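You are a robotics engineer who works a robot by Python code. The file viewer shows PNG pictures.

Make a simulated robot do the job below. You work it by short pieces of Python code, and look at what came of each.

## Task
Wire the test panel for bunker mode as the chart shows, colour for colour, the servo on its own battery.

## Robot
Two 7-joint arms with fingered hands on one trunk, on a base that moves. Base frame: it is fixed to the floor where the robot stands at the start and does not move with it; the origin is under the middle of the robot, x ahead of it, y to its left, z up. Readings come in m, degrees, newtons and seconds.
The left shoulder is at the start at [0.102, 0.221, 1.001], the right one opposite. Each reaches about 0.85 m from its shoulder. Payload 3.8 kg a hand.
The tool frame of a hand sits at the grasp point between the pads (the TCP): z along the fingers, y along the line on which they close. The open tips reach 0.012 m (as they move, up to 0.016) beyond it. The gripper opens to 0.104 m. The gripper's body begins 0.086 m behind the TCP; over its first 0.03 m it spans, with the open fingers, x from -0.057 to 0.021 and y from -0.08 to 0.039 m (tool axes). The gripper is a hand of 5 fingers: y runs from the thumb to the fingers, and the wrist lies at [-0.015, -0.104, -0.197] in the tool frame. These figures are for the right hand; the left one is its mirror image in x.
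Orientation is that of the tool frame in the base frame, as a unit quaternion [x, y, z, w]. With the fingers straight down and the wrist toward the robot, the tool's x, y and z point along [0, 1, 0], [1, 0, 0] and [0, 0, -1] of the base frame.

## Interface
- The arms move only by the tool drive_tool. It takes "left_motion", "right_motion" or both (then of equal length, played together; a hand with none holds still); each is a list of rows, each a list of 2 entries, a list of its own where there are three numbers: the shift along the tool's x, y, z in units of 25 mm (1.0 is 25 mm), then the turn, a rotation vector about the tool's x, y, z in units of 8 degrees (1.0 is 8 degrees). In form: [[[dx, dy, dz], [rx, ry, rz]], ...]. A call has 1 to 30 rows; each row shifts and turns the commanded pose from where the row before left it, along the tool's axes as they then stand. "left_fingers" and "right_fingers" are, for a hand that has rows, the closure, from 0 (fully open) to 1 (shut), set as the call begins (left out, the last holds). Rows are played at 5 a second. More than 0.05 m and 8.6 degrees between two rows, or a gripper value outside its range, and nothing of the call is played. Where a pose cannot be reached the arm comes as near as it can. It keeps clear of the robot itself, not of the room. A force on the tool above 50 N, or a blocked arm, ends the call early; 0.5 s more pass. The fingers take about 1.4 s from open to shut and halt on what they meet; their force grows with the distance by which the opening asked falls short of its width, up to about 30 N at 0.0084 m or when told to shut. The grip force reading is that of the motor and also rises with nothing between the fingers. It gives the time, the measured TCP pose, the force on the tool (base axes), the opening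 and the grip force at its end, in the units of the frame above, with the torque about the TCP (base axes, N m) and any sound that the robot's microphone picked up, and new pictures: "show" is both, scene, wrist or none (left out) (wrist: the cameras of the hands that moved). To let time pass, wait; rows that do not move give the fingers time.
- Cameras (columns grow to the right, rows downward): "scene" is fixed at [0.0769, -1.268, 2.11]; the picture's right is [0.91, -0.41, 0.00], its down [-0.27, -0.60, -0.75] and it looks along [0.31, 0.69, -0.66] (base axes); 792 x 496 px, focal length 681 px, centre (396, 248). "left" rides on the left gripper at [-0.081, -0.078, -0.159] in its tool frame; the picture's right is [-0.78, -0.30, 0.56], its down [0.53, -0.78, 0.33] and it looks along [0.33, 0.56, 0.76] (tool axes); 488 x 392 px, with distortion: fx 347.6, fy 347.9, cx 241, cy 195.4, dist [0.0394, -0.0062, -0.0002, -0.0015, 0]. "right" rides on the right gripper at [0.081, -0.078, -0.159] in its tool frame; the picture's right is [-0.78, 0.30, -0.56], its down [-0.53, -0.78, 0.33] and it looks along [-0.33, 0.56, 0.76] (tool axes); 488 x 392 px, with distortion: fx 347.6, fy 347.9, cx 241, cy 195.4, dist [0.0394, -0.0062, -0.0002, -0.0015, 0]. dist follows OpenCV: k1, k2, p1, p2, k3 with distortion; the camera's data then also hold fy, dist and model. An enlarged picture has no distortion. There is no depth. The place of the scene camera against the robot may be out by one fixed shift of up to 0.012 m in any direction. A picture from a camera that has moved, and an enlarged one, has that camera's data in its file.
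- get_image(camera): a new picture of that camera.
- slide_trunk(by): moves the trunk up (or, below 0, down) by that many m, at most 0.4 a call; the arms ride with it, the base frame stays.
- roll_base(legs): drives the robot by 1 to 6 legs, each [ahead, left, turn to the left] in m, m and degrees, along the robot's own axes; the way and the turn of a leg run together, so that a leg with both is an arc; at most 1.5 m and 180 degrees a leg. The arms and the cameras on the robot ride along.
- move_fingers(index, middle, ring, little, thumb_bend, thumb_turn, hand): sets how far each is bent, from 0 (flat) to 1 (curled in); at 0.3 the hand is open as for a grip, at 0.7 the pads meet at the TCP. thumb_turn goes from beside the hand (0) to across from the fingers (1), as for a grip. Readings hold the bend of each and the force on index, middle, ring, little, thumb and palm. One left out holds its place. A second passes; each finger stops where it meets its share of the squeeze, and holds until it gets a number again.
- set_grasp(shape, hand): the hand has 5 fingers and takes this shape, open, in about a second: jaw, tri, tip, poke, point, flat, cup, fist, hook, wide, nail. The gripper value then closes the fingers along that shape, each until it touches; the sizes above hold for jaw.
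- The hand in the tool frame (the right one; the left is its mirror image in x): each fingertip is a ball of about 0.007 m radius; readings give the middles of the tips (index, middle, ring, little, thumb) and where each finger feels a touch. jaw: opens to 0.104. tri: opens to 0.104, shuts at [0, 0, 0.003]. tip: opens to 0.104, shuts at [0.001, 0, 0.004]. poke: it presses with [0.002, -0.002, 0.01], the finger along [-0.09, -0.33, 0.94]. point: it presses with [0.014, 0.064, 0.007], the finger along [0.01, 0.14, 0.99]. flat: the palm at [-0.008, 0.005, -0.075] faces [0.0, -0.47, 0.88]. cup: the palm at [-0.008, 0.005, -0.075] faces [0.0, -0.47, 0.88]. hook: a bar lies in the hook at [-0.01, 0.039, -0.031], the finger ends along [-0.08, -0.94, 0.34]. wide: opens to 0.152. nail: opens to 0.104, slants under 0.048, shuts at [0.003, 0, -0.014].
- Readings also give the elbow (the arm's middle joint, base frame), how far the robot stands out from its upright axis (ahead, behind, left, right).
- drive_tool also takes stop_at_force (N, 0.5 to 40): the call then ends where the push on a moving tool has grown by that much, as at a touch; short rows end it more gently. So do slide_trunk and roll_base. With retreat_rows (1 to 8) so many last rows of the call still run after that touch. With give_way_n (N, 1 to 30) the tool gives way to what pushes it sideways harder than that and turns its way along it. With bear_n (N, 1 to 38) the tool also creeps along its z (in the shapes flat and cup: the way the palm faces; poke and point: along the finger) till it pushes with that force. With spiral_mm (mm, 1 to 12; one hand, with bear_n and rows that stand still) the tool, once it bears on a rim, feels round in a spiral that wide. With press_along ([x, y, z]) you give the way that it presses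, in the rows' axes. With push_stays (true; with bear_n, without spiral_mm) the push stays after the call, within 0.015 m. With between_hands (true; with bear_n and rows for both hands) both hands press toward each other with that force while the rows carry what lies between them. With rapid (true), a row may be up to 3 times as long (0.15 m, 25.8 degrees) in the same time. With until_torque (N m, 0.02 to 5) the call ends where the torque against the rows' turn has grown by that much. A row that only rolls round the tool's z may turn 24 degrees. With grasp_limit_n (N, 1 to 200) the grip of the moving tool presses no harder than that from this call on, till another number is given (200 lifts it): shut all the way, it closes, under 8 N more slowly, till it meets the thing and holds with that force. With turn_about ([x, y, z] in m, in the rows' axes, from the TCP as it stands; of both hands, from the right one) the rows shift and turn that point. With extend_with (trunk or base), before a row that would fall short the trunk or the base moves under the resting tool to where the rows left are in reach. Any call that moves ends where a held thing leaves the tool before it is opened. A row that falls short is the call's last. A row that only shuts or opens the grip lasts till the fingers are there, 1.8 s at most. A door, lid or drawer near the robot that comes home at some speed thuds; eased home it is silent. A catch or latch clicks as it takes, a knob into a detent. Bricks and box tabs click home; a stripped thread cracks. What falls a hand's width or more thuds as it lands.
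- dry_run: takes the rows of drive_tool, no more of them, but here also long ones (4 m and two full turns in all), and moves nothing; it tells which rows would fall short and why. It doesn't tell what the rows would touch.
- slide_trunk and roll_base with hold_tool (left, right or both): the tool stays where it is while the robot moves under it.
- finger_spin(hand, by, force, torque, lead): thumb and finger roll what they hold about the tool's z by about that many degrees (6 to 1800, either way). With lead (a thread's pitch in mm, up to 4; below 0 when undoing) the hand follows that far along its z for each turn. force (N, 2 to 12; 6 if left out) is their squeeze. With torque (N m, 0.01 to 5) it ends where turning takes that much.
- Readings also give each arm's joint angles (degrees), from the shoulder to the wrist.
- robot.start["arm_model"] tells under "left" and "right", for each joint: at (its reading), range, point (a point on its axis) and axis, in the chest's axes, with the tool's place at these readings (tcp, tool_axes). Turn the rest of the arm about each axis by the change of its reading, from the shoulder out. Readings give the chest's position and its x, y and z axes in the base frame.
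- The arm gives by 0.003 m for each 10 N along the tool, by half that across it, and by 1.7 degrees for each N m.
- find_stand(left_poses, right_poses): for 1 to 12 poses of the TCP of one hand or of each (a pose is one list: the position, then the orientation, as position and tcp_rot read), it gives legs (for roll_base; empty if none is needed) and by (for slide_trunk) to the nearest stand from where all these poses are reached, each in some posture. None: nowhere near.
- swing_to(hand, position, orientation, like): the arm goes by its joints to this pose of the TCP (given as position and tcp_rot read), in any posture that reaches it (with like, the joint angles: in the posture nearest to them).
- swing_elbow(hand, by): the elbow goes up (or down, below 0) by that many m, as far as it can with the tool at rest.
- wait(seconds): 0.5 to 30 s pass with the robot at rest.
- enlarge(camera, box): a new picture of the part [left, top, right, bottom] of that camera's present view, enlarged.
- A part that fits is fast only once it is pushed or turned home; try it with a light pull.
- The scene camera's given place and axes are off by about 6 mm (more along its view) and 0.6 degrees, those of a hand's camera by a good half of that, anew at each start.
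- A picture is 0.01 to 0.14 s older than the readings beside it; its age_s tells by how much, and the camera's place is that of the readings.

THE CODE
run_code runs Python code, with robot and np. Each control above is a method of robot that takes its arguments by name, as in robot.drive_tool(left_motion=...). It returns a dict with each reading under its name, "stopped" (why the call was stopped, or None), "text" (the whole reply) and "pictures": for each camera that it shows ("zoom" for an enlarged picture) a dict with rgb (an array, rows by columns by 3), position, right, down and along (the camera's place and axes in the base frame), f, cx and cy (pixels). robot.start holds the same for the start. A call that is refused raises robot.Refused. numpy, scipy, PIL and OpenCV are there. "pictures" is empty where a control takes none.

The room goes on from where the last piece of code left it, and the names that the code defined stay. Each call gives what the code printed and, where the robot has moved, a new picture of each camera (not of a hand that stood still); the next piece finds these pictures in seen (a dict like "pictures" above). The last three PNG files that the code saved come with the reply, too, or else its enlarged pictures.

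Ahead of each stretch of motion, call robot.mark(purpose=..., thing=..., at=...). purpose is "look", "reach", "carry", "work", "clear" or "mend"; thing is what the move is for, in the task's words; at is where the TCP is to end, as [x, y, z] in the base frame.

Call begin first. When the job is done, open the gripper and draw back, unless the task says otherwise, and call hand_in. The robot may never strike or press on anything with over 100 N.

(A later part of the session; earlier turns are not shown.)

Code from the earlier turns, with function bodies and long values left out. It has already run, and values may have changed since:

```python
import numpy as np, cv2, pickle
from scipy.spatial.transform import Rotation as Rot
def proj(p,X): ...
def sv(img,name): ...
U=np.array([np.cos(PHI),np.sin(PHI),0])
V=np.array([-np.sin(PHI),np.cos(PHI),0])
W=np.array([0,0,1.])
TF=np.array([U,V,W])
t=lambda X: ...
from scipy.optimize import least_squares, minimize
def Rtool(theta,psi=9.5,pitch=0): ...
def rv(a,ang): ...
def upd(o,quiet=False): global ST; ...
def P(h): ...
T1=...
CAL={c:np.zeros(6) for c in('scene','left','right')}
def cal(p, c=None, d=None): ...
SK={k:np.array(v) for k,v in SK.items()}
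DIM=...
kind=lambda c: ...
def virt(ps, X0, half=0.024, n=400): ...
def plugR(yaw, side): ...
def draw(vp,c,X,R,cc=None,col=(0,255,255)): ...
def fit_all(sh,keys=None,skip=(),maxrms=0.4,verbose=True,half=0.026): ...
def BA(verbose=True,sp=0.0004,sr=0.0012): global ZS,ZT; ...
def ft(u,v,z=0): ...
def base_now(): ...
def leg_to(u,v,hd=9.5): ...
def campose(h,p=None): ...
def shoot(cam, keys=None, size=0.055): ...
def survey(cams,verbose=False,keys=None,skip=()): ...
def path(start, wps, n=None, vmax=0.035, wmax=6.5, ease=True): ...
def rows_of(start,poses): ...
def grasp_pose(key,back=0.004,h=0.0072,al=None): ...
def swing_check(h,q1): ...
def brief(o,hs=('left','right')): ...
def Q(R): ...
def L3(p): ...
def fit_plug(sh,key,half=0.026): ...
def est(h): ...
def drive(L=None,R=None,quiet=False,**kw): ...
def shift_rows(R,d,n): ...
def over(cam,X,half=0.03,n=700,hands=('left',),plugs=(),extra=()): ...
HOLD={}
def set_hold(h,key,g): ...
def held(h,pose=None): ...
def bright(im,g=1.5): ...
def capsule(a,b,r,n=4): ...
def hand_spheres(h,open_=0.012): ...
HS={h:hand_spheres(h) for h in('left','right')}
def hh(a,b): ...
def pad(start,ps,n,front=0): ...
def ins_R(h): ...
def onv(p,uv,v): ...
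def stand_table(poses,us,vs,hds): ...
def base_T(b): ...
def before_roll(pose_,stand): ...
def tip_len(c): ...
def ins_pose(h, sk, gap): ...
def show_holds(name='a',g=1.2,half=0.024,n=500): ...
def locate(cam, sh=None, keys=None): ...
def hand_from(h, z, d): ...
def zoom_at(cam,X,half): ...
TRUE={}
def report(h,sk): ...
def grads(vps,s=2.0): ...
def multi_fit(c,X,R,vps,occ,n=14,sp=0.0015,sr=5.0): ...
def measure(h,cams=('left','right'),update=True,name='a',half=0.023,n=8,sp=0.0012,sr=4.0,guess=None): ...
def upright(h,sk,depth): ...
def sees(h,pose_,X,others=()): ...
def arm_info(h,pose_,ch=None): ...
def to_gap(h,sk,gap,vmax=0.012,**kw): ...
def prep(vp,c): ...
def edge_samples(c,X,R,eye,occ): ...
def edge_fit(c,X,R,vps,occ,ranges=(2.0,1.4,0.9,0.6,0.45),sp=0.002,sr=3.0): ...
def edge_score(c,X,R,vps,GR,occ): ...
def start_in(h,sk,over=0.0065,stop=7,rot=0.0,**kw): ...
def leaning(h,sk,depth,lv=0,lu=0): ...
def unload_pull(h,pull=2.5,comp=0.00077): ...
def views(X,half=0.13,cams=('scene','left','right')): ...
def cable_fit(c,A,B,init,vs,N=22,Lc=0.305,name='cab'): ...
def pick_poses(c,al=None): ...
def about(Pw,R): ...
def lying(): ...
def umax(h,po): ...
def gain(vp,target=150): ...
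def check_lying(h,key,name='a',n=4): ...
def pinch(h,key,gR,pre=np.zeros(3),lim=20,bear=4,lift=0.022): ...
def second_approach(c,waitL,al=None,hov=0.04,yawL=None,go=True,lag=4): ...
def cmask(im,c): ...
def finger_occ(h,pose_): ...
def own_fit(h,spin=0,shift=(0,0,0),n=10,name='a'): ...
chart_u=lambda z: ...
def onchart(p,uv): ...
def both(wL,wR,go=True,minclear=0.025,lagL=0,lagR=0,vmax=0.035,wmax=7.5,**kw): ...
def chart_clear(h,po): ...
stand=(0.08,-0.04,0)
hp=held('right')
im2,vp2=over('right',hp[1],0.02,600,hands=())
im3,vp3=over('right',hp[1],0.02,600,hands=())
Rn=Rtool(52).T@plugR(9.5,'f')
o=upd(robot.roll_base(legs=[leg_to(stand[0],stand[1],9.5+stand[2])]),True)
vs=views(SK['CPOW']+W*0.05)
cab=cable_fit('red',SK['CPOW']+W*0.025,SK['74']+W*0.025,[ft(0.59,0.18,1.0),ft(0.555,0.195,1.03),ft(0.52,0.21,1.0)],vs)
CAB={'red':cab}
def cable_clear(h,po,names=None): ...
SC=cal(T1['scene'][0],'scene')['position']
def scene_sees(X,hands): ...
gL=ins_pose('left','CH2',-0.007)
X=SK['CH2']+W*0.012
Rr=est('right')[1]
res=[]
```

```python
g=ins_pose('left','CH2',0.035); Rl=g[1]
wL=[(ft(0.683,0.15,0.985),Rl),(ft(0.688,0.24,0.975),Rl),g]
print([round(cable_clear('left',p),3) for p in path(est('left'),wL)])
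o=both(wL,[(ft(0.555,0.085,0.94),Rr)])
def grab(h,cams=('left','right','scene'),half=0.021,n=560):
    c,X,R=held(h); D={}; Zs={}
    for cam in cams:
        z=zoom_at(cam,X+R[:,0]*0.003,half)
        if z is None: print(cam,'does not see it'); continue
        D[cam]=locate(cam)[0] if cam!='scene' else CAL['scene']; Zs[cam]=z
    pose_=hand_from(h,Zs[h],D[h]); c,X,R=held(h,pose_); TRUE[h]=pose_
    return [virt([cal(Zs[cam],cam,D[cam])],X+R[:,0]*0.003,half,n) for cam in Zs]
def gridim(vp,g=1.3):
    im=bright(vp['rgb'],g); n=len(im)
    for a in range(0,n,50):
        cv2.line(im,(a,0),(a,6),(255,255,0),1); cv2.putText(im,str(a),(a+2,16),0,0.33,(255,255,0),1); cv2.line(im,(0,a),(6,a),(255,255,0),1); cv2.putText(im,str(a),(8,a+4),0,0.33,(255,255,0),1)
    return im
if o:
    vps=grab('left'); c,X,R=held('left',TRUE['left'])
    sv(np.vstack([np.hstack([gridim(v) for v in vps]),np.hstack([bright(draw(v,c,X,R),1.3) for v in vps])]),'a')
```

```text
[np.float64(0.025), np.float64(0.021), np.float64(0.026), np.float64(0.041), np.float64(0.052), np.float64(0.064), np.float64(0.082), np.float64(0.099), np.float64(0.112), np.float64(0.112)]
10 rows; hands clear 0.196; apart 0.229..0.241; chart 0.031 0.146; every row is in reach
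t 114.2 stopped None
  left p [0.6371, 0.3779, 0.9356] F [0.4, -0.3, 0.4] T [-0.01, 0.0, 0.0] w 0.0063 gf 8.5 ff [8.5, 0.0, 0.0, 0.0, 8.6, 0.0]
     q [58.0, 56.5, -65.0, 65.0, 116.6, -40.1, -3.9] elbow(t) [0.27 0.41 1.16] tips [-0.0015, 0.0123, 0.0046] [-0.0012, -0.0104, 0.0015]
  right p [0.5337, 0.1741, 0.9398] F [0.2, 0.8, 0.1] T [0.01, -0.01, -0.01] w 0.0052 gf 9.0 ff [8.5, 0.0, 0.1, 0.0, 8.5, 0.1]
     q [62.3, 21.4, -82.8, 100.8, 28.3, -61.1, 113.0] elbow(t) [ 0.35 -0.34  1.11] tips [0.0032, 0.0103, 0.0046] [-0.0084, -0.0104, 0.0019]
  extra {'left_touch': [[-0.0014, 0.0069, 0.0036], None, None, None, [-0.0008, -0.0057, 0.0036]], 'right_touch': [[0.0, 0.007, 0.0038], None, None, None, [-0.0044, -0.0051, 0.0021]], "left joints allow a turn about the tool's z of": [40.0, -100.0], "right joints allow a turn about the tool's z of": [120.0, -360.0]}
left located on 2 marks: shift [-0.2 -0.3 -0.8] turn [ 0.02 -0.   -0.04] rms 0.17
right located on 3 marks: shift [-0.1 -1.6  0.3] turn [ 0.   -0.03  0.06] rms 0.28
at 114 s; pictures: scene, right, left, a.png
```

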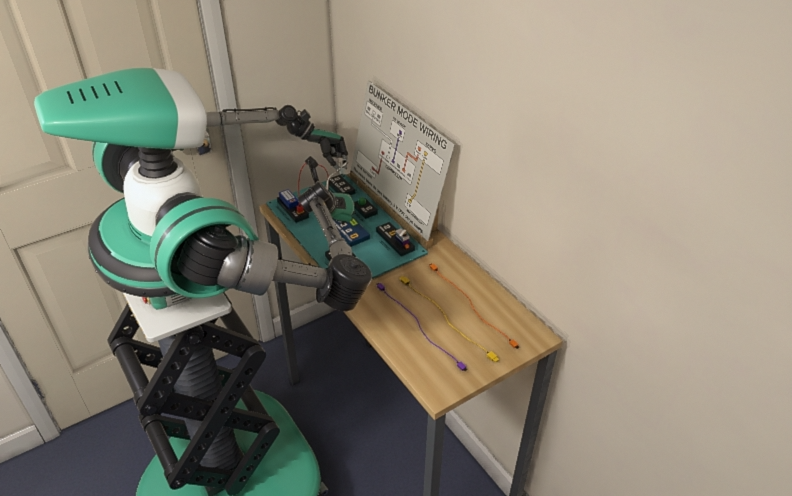

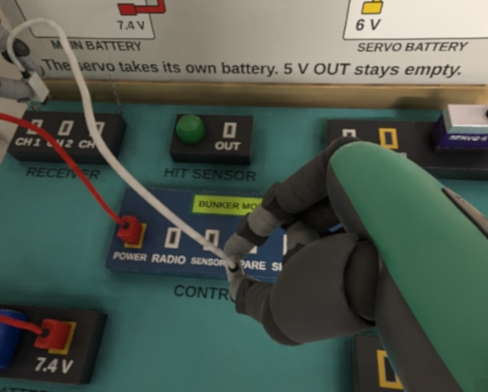

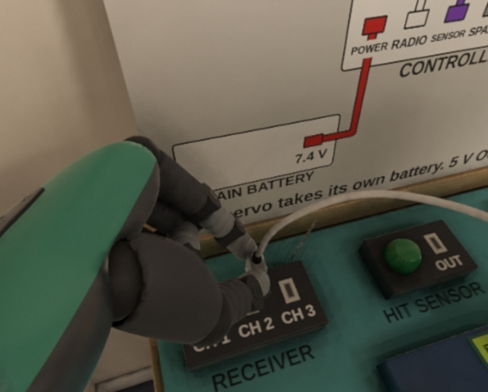

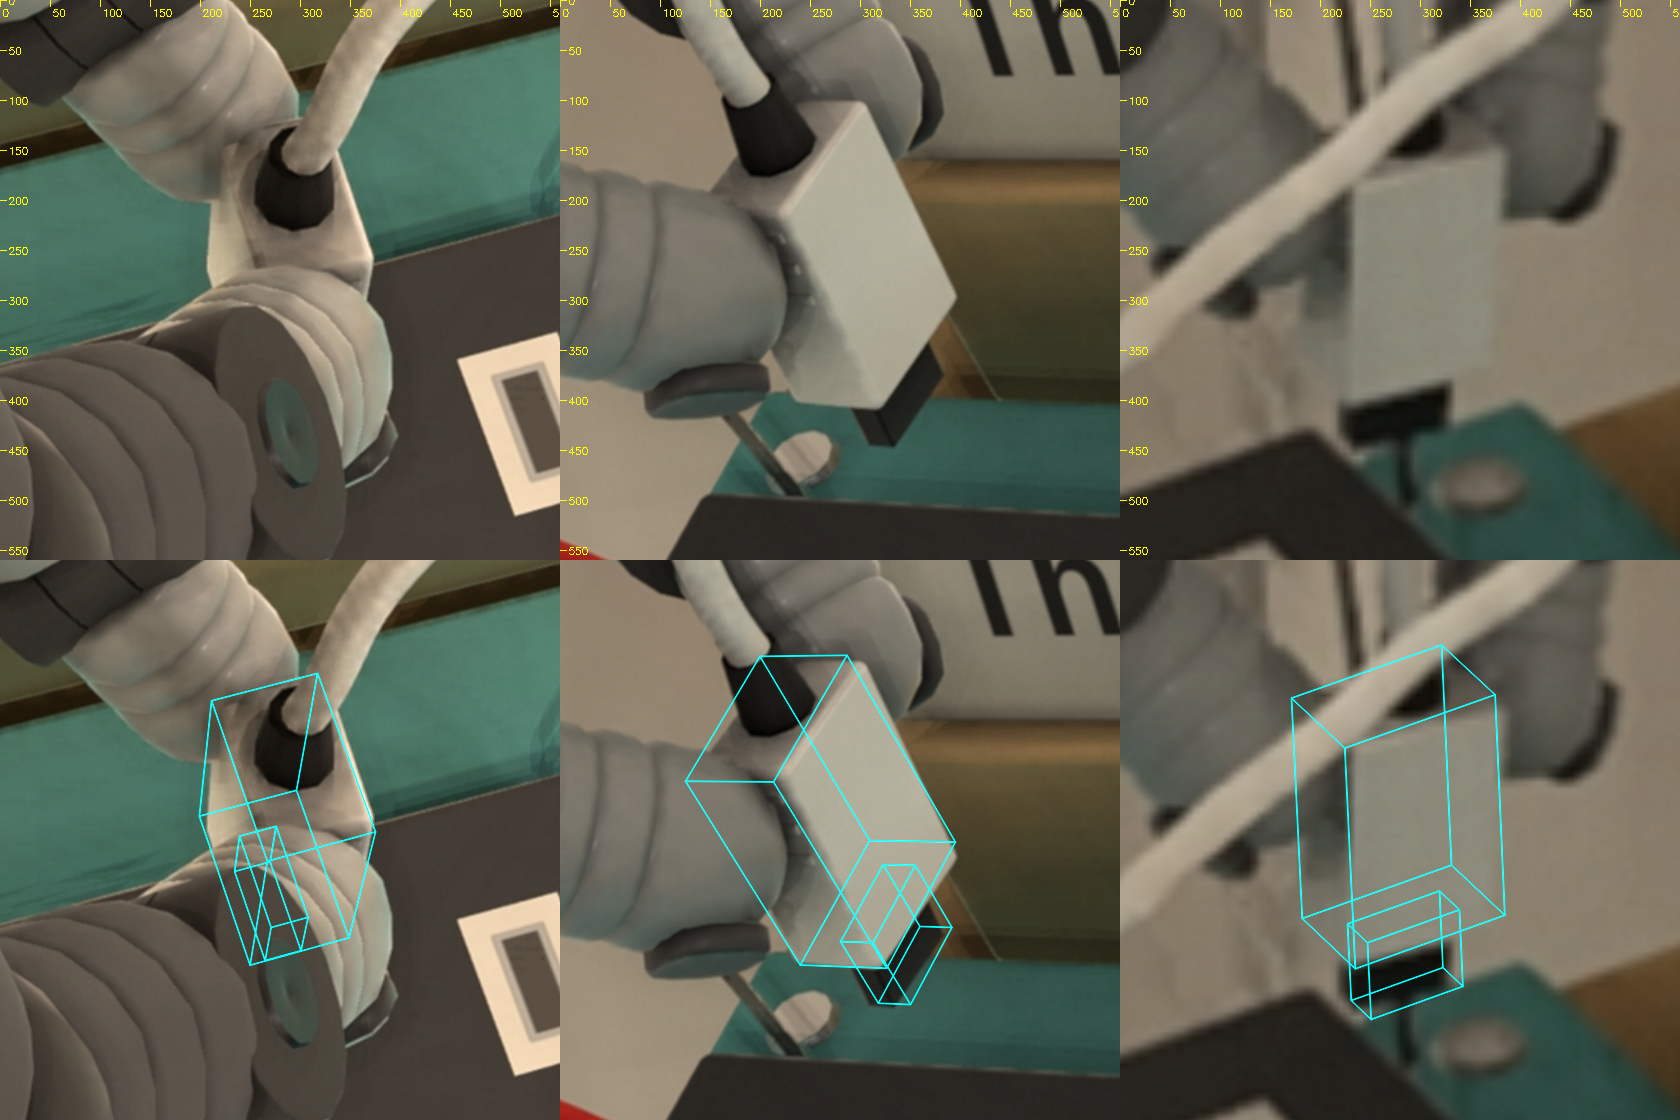

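```python
def corner(c,R,code,D=None):
    # code: T/B/N (top, bottom of body, nose), then sign along u, sign along v
    D=D or DIM[kind(c)]; su=1 if code[1]=='+' else -1; sv_=1 if code[2]=='+' else -1; sy=su*np.sign(R[:,1]@U); sz=sv_*np.sign(R[:,2]@V)
    if code[0]=='N': return np.array([D['L']/2+D['tl'],sy*D['tw']/2,sz*D['tt']/2])
    return np.array([(D['L']/2)*(1 if code[0]=='B' else -1),sy*D['w']/2,sz*D['t']/2])-np.sign([1 if code[0]=='B' else -1,sy,sz])*0.00015
def click_fit(h,vps,clicks,dims=False):
    c,X,R=held(h,TRUE[h]); D0=DIM[kind(c)]; ks=list(D0)
    def un(x): return X+x[:3]*1e-3,Rot.from_rotvec(np.radians(x[3:6])).as_matrix()@R,{k:D0[k]+x[6+i]*1e-3 for i,k in enumerate(ks)}
    def f(x):
        X2,R2,D=un(x); r=[]
        for vp,cl in zip(vps,clicks):
            for code,uv in cl.items(): r.append((proj(vp,X2+R2@corner(c,R,code,D))[0]-uv)*vp['mm']/0.25)
        return np.r_[np.concatenate(r),x[:3]/4,x[3:6]/15,x[6:]/(1.0 if dims else 0.001)]
    r=least_squares(f,np.zeros(12),loss='soft_l1'); X2,R2,D=un(r.x); print('click rms mm %.2f'%(np.sqrt(np.mean(r.fun[:-12]**2))*0.25),{k:round(v*1e3,1) for k,v in D.items()} if dims else '')
    return X2,R2,D
def commit(h,X2,R2,sk):
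    p,R=TRUE[h]; HOLD[h].update(p=R.T@(X2-p),R=R.T@R2); report(h,sk)
X2,R2,D=click_fit('left',vps,[{'T++':(222,146),'T--':(374,262),'B++':(207,266)},{'T+-':(303,100),'T--':(218,210),'B+-':(398,297),'B--':(320,410),'B-+':(234,401),'N+-':(383,377),'N--':(335,447),'N-+':(306,445)},{'T--':(233,184),'T+-':(387,149),'B--':(227,405),'B+-':(378,364),'N--':(232,452),'N+-':(328,428)}],dims=True)
DIM['small'].update(D); commit('left',X2,R2,'CH2')
X3,R3,ims,e=edge_fit('white',X2,R2,vps,finger_occ('left',TRUE['left']),ranges=(0.5,0.4,0.3),sp=0.001,sr=2); commit('left',X3,R3,'CH2'); sv(np.hstack(ims),'a')
```

```text
click rms mm 0.19 {'L': np.float64(19.9), 'w': np.float64(12.9), 't': np.float64(8.3), 'tl': np.float64(6.3), 'tw': np.float64(8.0), 'tt': np.float64(2.7)}
tip-socket (u,v,z) mm [-0.07 -1.74 34.75] axis lean (u,v) deg [-4.5  0.9] yaw -2.9 hand vs reading [ 0.  -0.2 -0.6]
tip-socket (u,v,z) mm [ 0.07 -1.72 34.65] axis lean (u,v) deg [-4.3  0.7] yaw -3.3 hand vs reading [ 0.  -0.2 -0.6]
at 114 s; pictures: a.png
```

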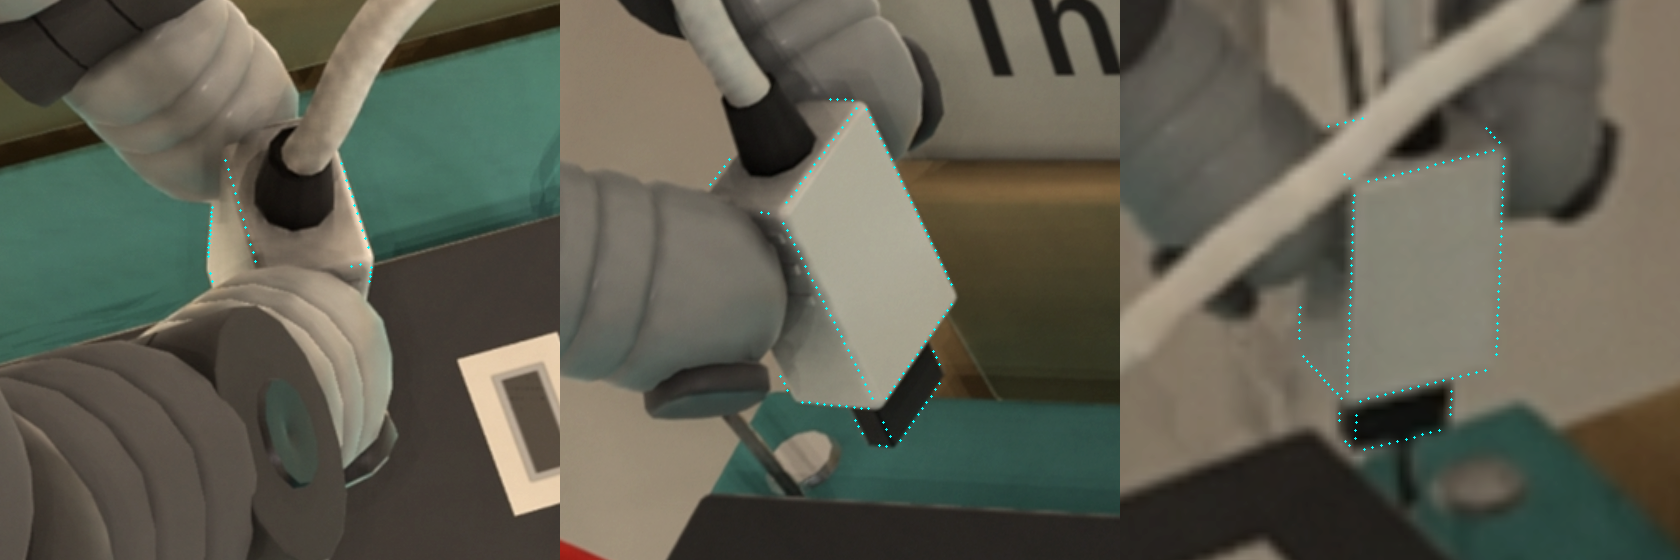

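```python
o=to_gap('left','CH2',0.0015,vmax=0.008,stop_at_force=2.5)
def meas(h,sk,cams=('left','right','scene'),guess=None,n=5,sp=0.0006,sr=2.0):
    global vps
    vps=grab(h,cams); c,X,R=held(h,TRUE[h]); Xg,Rg=guess or (X,R); occ=finger_occ(h,TRUE[h])
    X2,R2,ims,e=multi_fit(c,Xg,Rg,vps,occ,n,sp,sr); print('change mm',(t(X2-X)*1e3).round(2),'deg',np.degrees(t(Rot.from_matrix(R2@R.T).as_rotvec())).round(1))
    commit(h,X2,R2,sk); sv(np.vstack([np.hstack([gridim(v) for v in vps]),np.hstack(ims)]) if len(ims)==len(vps) else np.hstack(ims),'a')
def multi_fit(c,X,R,vps,occ,n=14,sp=0.0015,sr=5.0):
    for v in vps: prep(v,c)
    res=[]; r_=np.random.RandomState(1)
    for i in range(n):
        if i>=n*0.6 and res: _,Xb,Rb,_,_=max(res,key=lambda a:a[0]); k=0.5
        else: Xb,Rb,k=X,R,(0 if i==0 else 1)
        Xi=Xb+r_.randn(3)*sp*k; Ri=Rot.from_rotvec(np.radians(r_.randn(3)*sr*k)).as_matrix()@Rb
        try: X2,R2,ims,e=edge_fit(c,Xi,Ri,vps,occ,ranges=(1.0,0.6,0.4,0.3) if c=='white' else (1.5,0.9,0.6,0.4),sp=0.003,sr=6)
        except Exception as ex: continue
        res.append((edge_score(c,X2,R2,vps,None,occ),X2,R2,ims,e))
    res.sort(key=lambda a:-a[0]); print('scores',[int(a[0]) for a in res]); return res[0][1:]
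meas('left','CH2')
```

```text
t 116.1 stopped None
  left p [0.6345, 0.3812, 0.9028] F [-0.1, 0.7, 0.2] T [-0.01, -0.06, 0.03] w 0.0063 gf 9.5 ff [8.5, 0.0, 0.0, 0.0, 8.6, 0.0]
     q [50.3, 56.9, -61.8, 67.1, 119.5, -30.7, -8.8] elbow(t) [0.25 0.41 1.14] tips [-0.0015, 0.0123, 0.0046] [-0.0012, -0.0104, 0.0015]
  extra {'left_touch': [[-0.0012, 0.0072, 0.0043], None, None, None, [-0.0007, -0.0058, 0.0034]], 'right_touch': [[0.0014, 0.0063, 0.0042], None, None, None, [-0.0053, -0.0048, 0.002]], "left joints allow a turn about the tool's z of": [40.0, 0.0]}
left located on 2 marks: shift [-0.4  0.2 -0.6] turn [ 0.03  0.   -0.04] rms 0.13
right located on 3 marks: shift [-0.2 -1.6  0.3] turn [ 0.   -0.04  0.05] rms 0.33
scores [439, 438, 436, 436, 435]
change mm [-0.15 -0.21  0.39] deg [-1.9  0.9  0.3]
tip-socket (u,v,z) mm [-1.36 -0.31  1.22] axis lean (u,v) deg [-1. -2.] yaw 0.5 hand vs reading [-0.5 -0.1 -0.7]
at 116 s; pictures: scene, left, a.png
```

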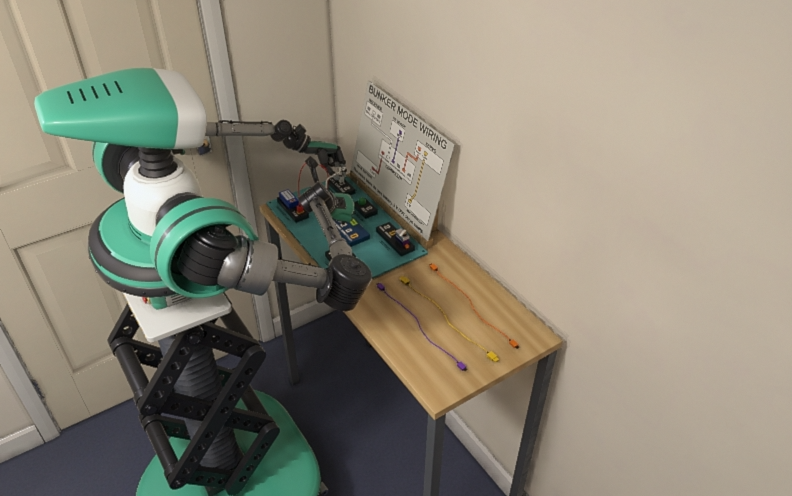

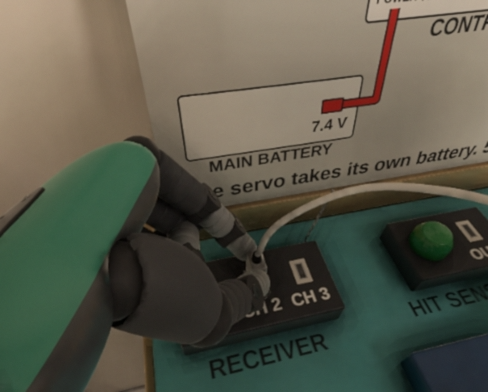

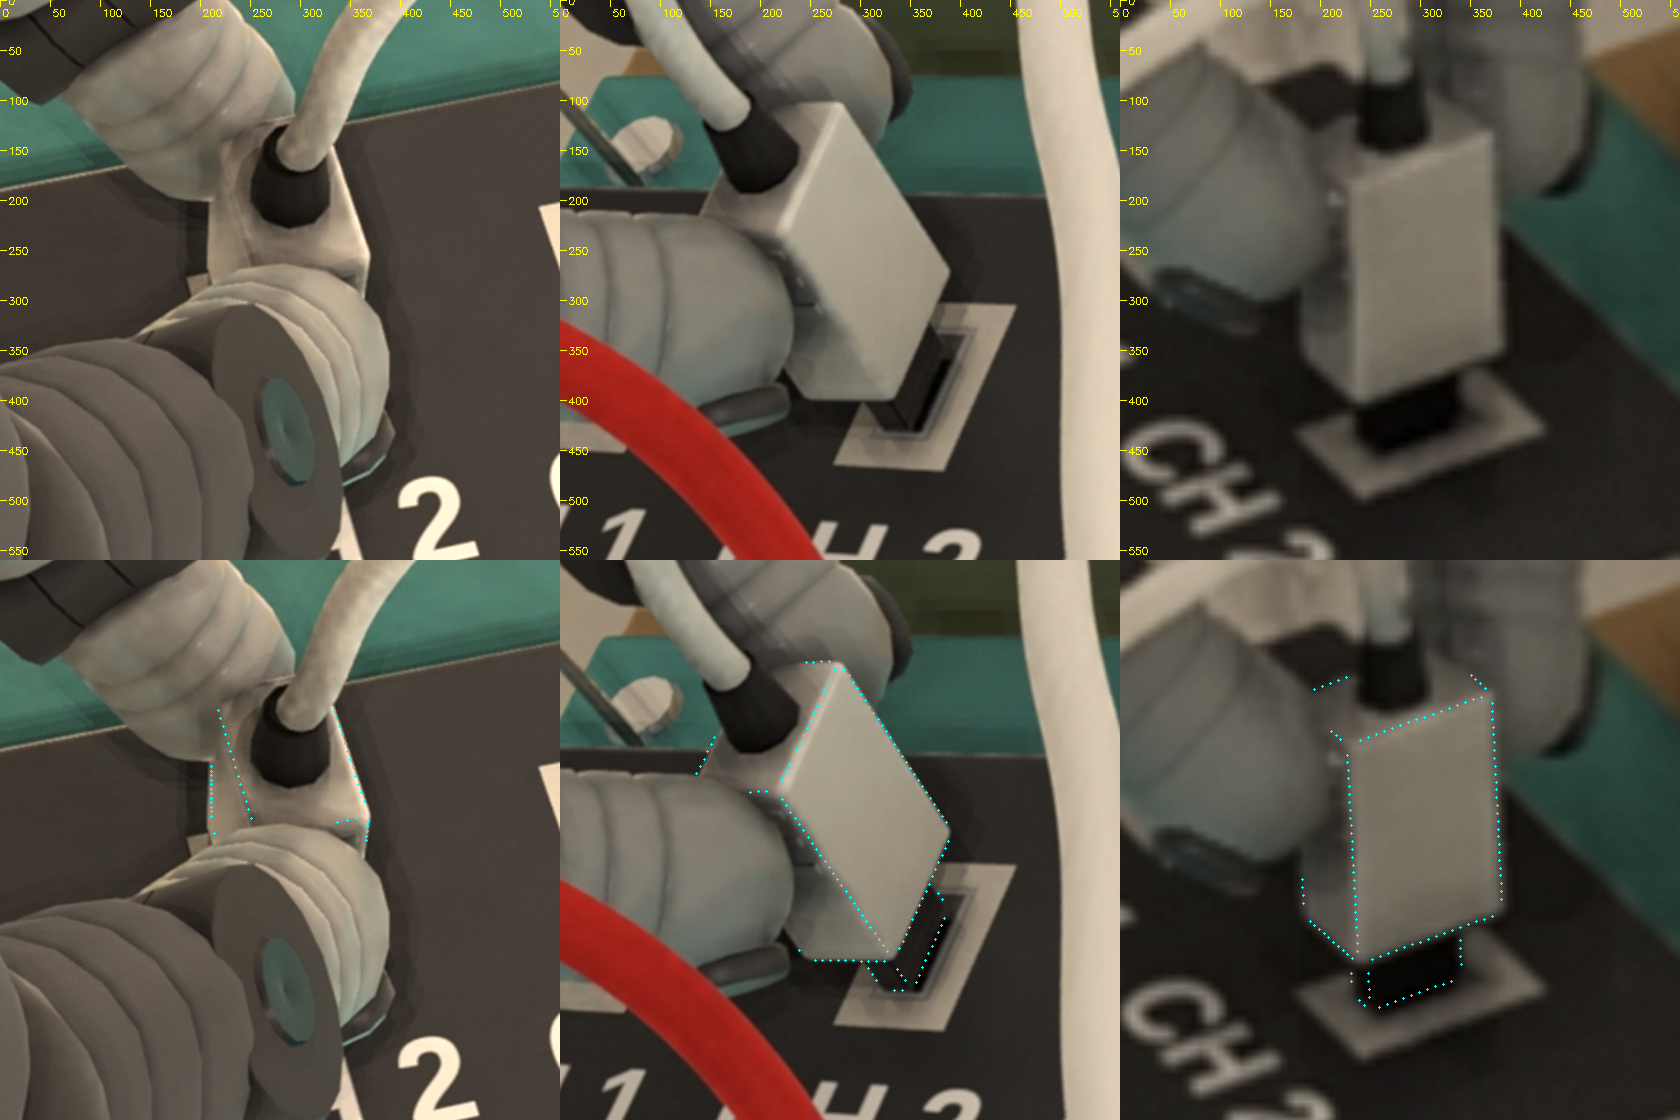

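```python
print([proj(v,SK['CH2'])[0].round(0) for v in vps])
def start_in(h,sk,over=0.0055,stop=7,rot=0.0,lat=0.0,**kw):
    c,X,R=held(h,TRUE[h]); tip=X+R[:,0]*tip_len(c); p,Rt=TRUE[h]; gap=tip[2]-SK[sk][2]
    Rn=Rot.from_rotvec(Rot.from_matrix(ins_R(h)@Rt.T).as_rotvec()*rot).as_matrix()@Rt; tt=Rt.T@(tip-p)
    g=(SK[sk]+W*min(gap,0.0012)-Rn@tt,Rn)
    g1=(SK[sk]-Rn@tt,Rn); g2=(g1[0]-W*over+V*over*lat,Rn)
    ps=path(TRUE[h],[g],n=2,ease=False)+[g,g1]+path(g1,[g2],n=max(3,int(over/0.0011)),ease=False)
    return drive(**{h[0].upper():rows_of(TRUE[h],ps)},stop_at_force=stop,**kw)
robot.mark(purpose='work',thing='white plug into receiver CH 2',at=L3(ins_pose('left','CH2',-0.0063)[0]))
o=start_in('left','CH2',lat=-0.1)
meas('left','CH2',guess=leaning('left','CH2',0.0015,-2),n=6,sp=0.001)
```

```text
[array([272., 351.]), array([366., 385.]), array([301., 431.])]
t 118.3 stopped None
  left p [0.6358, 0.3817, 0.8997] F [1.4, 0.6, 6.1] T [0.01, -0.05, 0.03] w 0.007 gf 20.3 ff [20.4, 0.0, 0.1, 0.0, 19.8, 0.0]
     q [49.8, 56.1, -61.2, 65.9, 119.9, -30.8, -9.9] elbow(t) [0.25 0.4  1.14] tips [-0.0012, 0.0111, 0.0042] [-0.001, -0.0098, 0.0019]
  extra {'left_touch': [[-0.0007, 0.0067, 0.0045], None, None, None, [-0.0007, -0.0063, 0.0028]], 'right_touch': [[0.0002, 0.0052, 0.0043], None, None, None, [-0.0055, -0.005, 0.0023]], "left joints allow a turn about the tool's z of": [40.0, 0.0]}
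left located on 2 marks: shift [ 0.5 -1.1 -0.2] turn [-0.01 -0.    0.01] rms 0.12
right located on 3 marks: shift [-0.  -0.4  0.1] turn [-0.   -0.   -0.01] rms 0.15
scores [413, 411, 411, 411, 361, 361]
change mm [-0.09  0.06  0.82] deg [-1.7 -0.4 -1.2]
tip-socket (u,v,z) mm [ 0.04 -0.19 -1.07] axis lean (u,v) deg [-0.3 -3.7] yaw -0.5 hand vs reading [ 0.2 -1.  -0.4]
at 118 s; pictures: scene, left, a.png
```

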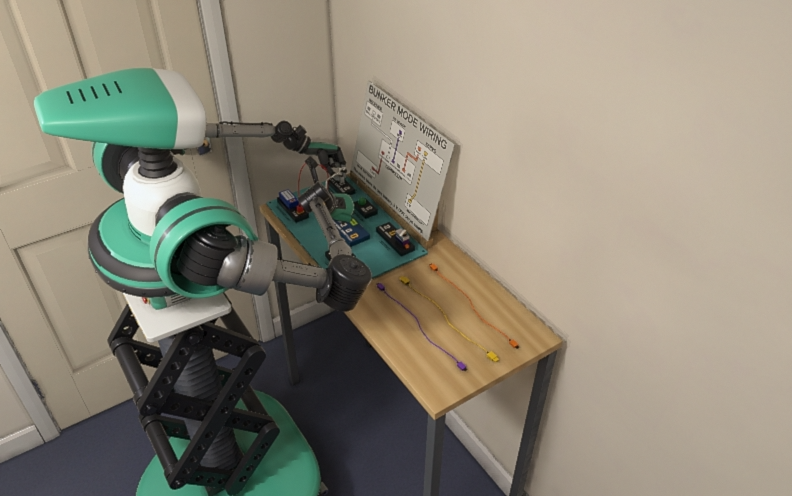

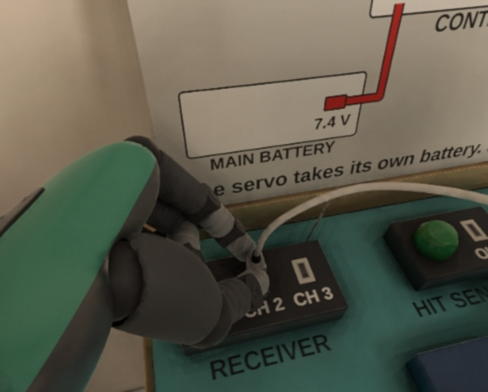

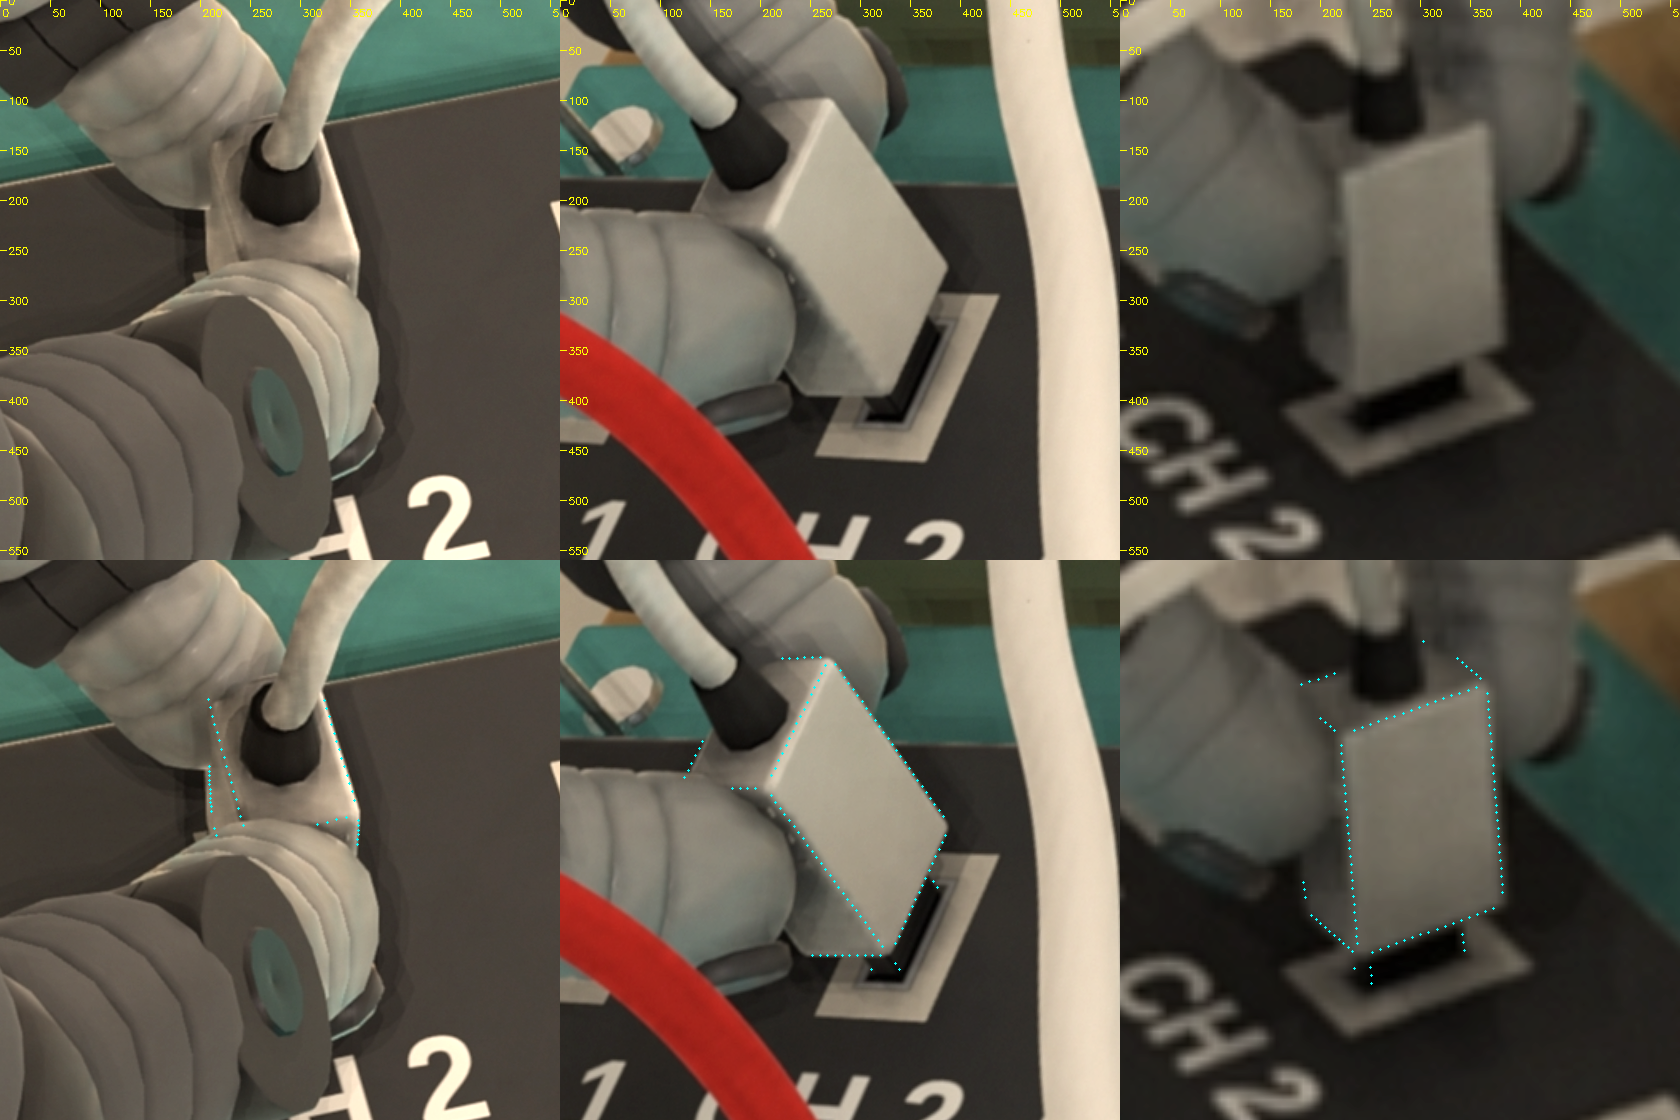

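```python
def press(h,sk,down,lat=0.0,stop=12,lim=30,k=0.9):
    c,X,R=held(h,TRUE[h]); fix=R[:,0]*0.0205*k; fix[2]=0; Rt=TRUE[h][1]
    rows=shift_rows(Rt,fix-W*0.0015,2)+shift_rows(Rt,-W*(down-0.0015)+V*lat*down,max(2,int(down/0.0012)))
    return drive(**{h[0].upper():rows},stop_at_force=stop,grasp_limit_n=lim)
o=press('left','CH2',0.011,lat=-0.1)
meas('left','CH2',guess=leaning('left','CH2',0.0055,0),n=6,sp=0.001)
```

```text
t 121.4 stopped stopped in row 11 (left hand): the force on the tool changed by as much as was asked; the commanded pose now lies on the row's line, as far along as the tool got
  left p [0.6357, 0.3808, 0.8949] F [-0.9, 0.2, 4.2] T [0.02, 0.0, 0.01] w 0.0058 gf 29.8 ff [28.0, 0.0, 0.0, 0.1, 29.8, 0.1]
     q [49.0, 55.4, -60.4, 65.3, 120.0, -30.6, -10.9] elbow(t) [0.26 0.41 1.14] tips [-0.0008, 0.0113, 0.0046] [-0.0013, -0.0093, 0.0017]
  extra {'left_touch': [[-0.001, 0.0081, 0.0041], None, None, None, [-0.0017, -0.0053, 0.0019]], 'right_touch': [[0.0014, 0.0065, 0.004], None, None, None, [-0.0045, -0.0046, 0.0029]], "left joints allow a turn about the tool's z of": [40.0, 0.0], 'heard': 'snap', 'stopped in row 11 (left hand)': "the force on the tool changed by as much as was asked; the commanded pose now lies on the row's line, as far along as the tool got"}
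left located on 2 marks: shift [-0.3 -0.2 -0.3] turn [ 0.01 -0.01 -0.01] rms 0.04
right located on 3 marks: shift [ 0.1 -0.4 -0.1] turn [-0.01 -0.   -0.02] rms 0.13
scores [338, 338, 337, 336, 334, 272]
change mm [0.43 0.49 0.45] deg [ 2.9  2.2 -1. ]
tip-socket (u,v,z) mm [ 0.17 -0.11 -5.74] axis lean (u,v) deg [-2.4 -0.8] yaw -1.6 hand vs reading [-0.3 -0.5 -0.6]
at 121 s; pictures: scene, left, a.png
```

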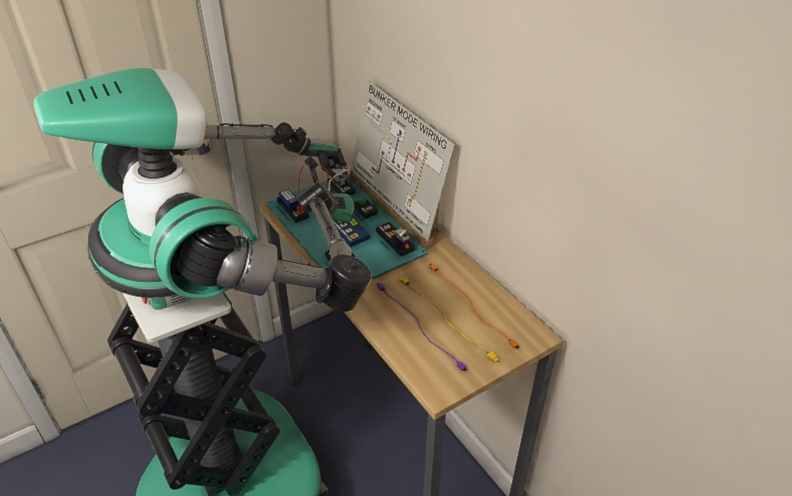

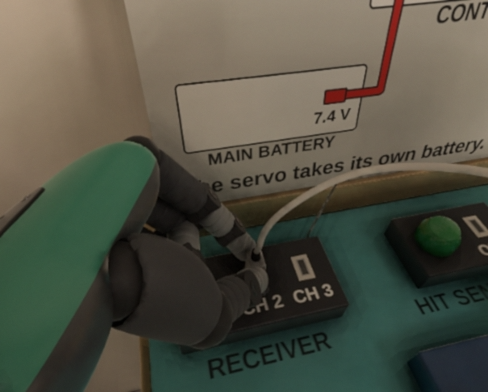

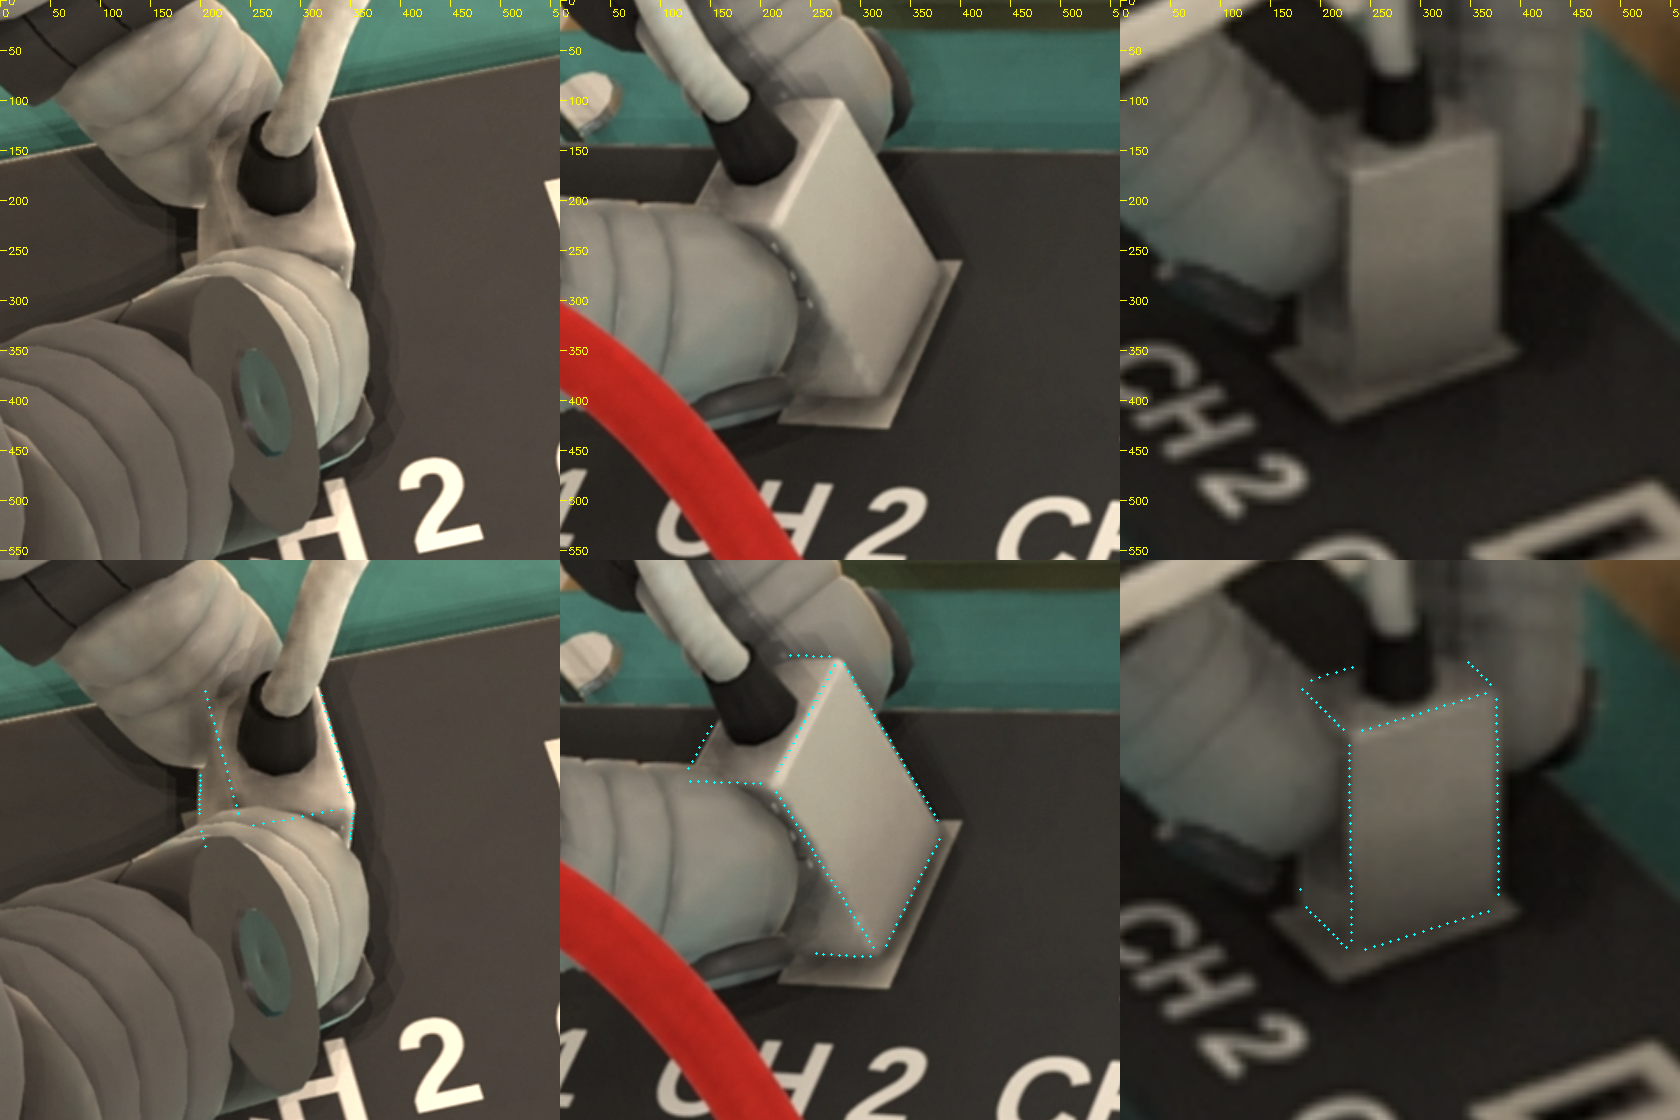

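```python
o=unload_pull('left')
meas('left','CH2',guess=leaning('left','CH2',0.0058,0),n=3,sp=0.0004,sr=1)
g=ins_pose('right','RADIO',-0.006); print((TF@g[1]).round(2),t(g[0]),arm_info('right',g),cable_clear('right',g))
C=(g[0]+HS['right'][0]@g[1].T); print('lowest',(C[:,2]-HS['right'][1]).min()-ZS,'red plug',(np.linalg.norm((C-SK['CPOW']-W*0.012),axis=1)-HS['right'][1]).min())
for u,v,z,th in((0.58,0.31,0.96,38),(0.55,0.31,0.96,34),(0.52,0.31,0.97,34),(0.60,0.31,1.0,38)):
    po=(ft(u,v,z),Rtool(th)); print(u,v,z,sees('left',po,SK['RADIO']+W*0.015,[('right',g)])[0],cable_clear('left',po),hh(po,g),arm_info('left',po))
```

```text
t 122.8 stopped None
  left p [0.6353, 0.3802, 0.8965] F [-0.3, -0.5, -4.7] T [0.01, 0.06, 0.02] w 0.0054 gf 29.9 ff [25.6, 0.0, 0.1, 0.0, 26.5, 0.0]
     q [49.2, 56.1, -60.8, 66.5, 119.2, -30.3, -9.6] elbow(t) [0.25 0.41 1.14] tips [-0.0007, 0.0101, 0.0046] [0.0025, -0.0112, 0.0018]
  extra {'left_mean force': [-0.39, -0.41, -3.52], 'left_touch': [[-0.0008, 0.0065, 0.0037], None, None, None, [0.0016, -0.0057, 0.0031]], 'right_mean force': [0.06, 0.23, -0.05], 'right_touch': [[-0.0005, 0.0074, 0.0039], None, None, None, [-0.005, -0.0045, 0.0027]], "left joints allow a turn about the tool's z of": [40.0, 0.0]}
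left located on 2 marks: shift [ 0.5 -0.3  0. ] turn [-0.01 -0.01 -0.04] rms 0.15
right located on 4 marks: shift [ 0.6 -1.  -0.4] turn [-0.02 -0.   -0.01] rms 0.25
scores [302, 302, 85]
change mm [-0.86  0.76 -1.9 ] deg [ 0.8 -6.5 -5.5]
tip-socket (u,v,z) mm [ 0.36 -0.02 -5.5 ] axis lean (u,v) deg [3.8 0.1] yaw -7.0 hand vs reading [ 0.2 -0.6 -0.2]
[[ 0.5   0.87  0.  ]
 [ 0.68 -0.39  0.62]
 [ 0.53 -0.31 -0.79]] [0.5909 0.1403 0.8948] (np.float64(26.609002954286666), np.float64(-0.14618246277535665)) 0.019117302843318876
lowest 0.002637760307461212 red plug 0.01954376193550432
0.58 0.31 0.96 0.024832138227415118 0.08770935426146788 0.1545807516429892 (np.float64(42.205960719793325), np.float64(0.4659170335652403))
0.55 0.31 0.96 0.023599482571755426 0.07986069292687276 0.15522123897488943 (-1, 9)
0.52 0.31 0.97 0.022841326089981594 0.07761920289439853 0.16428021818615596 (-1, 9)
0.6 0.31 1.0 0.023922033198744155 0.08479437402420698 0.1722009743488746 (np.float64(48.72547217923625), np.float64(0.46430466754553207))
at 123 s; pictures: scene, a.png
```

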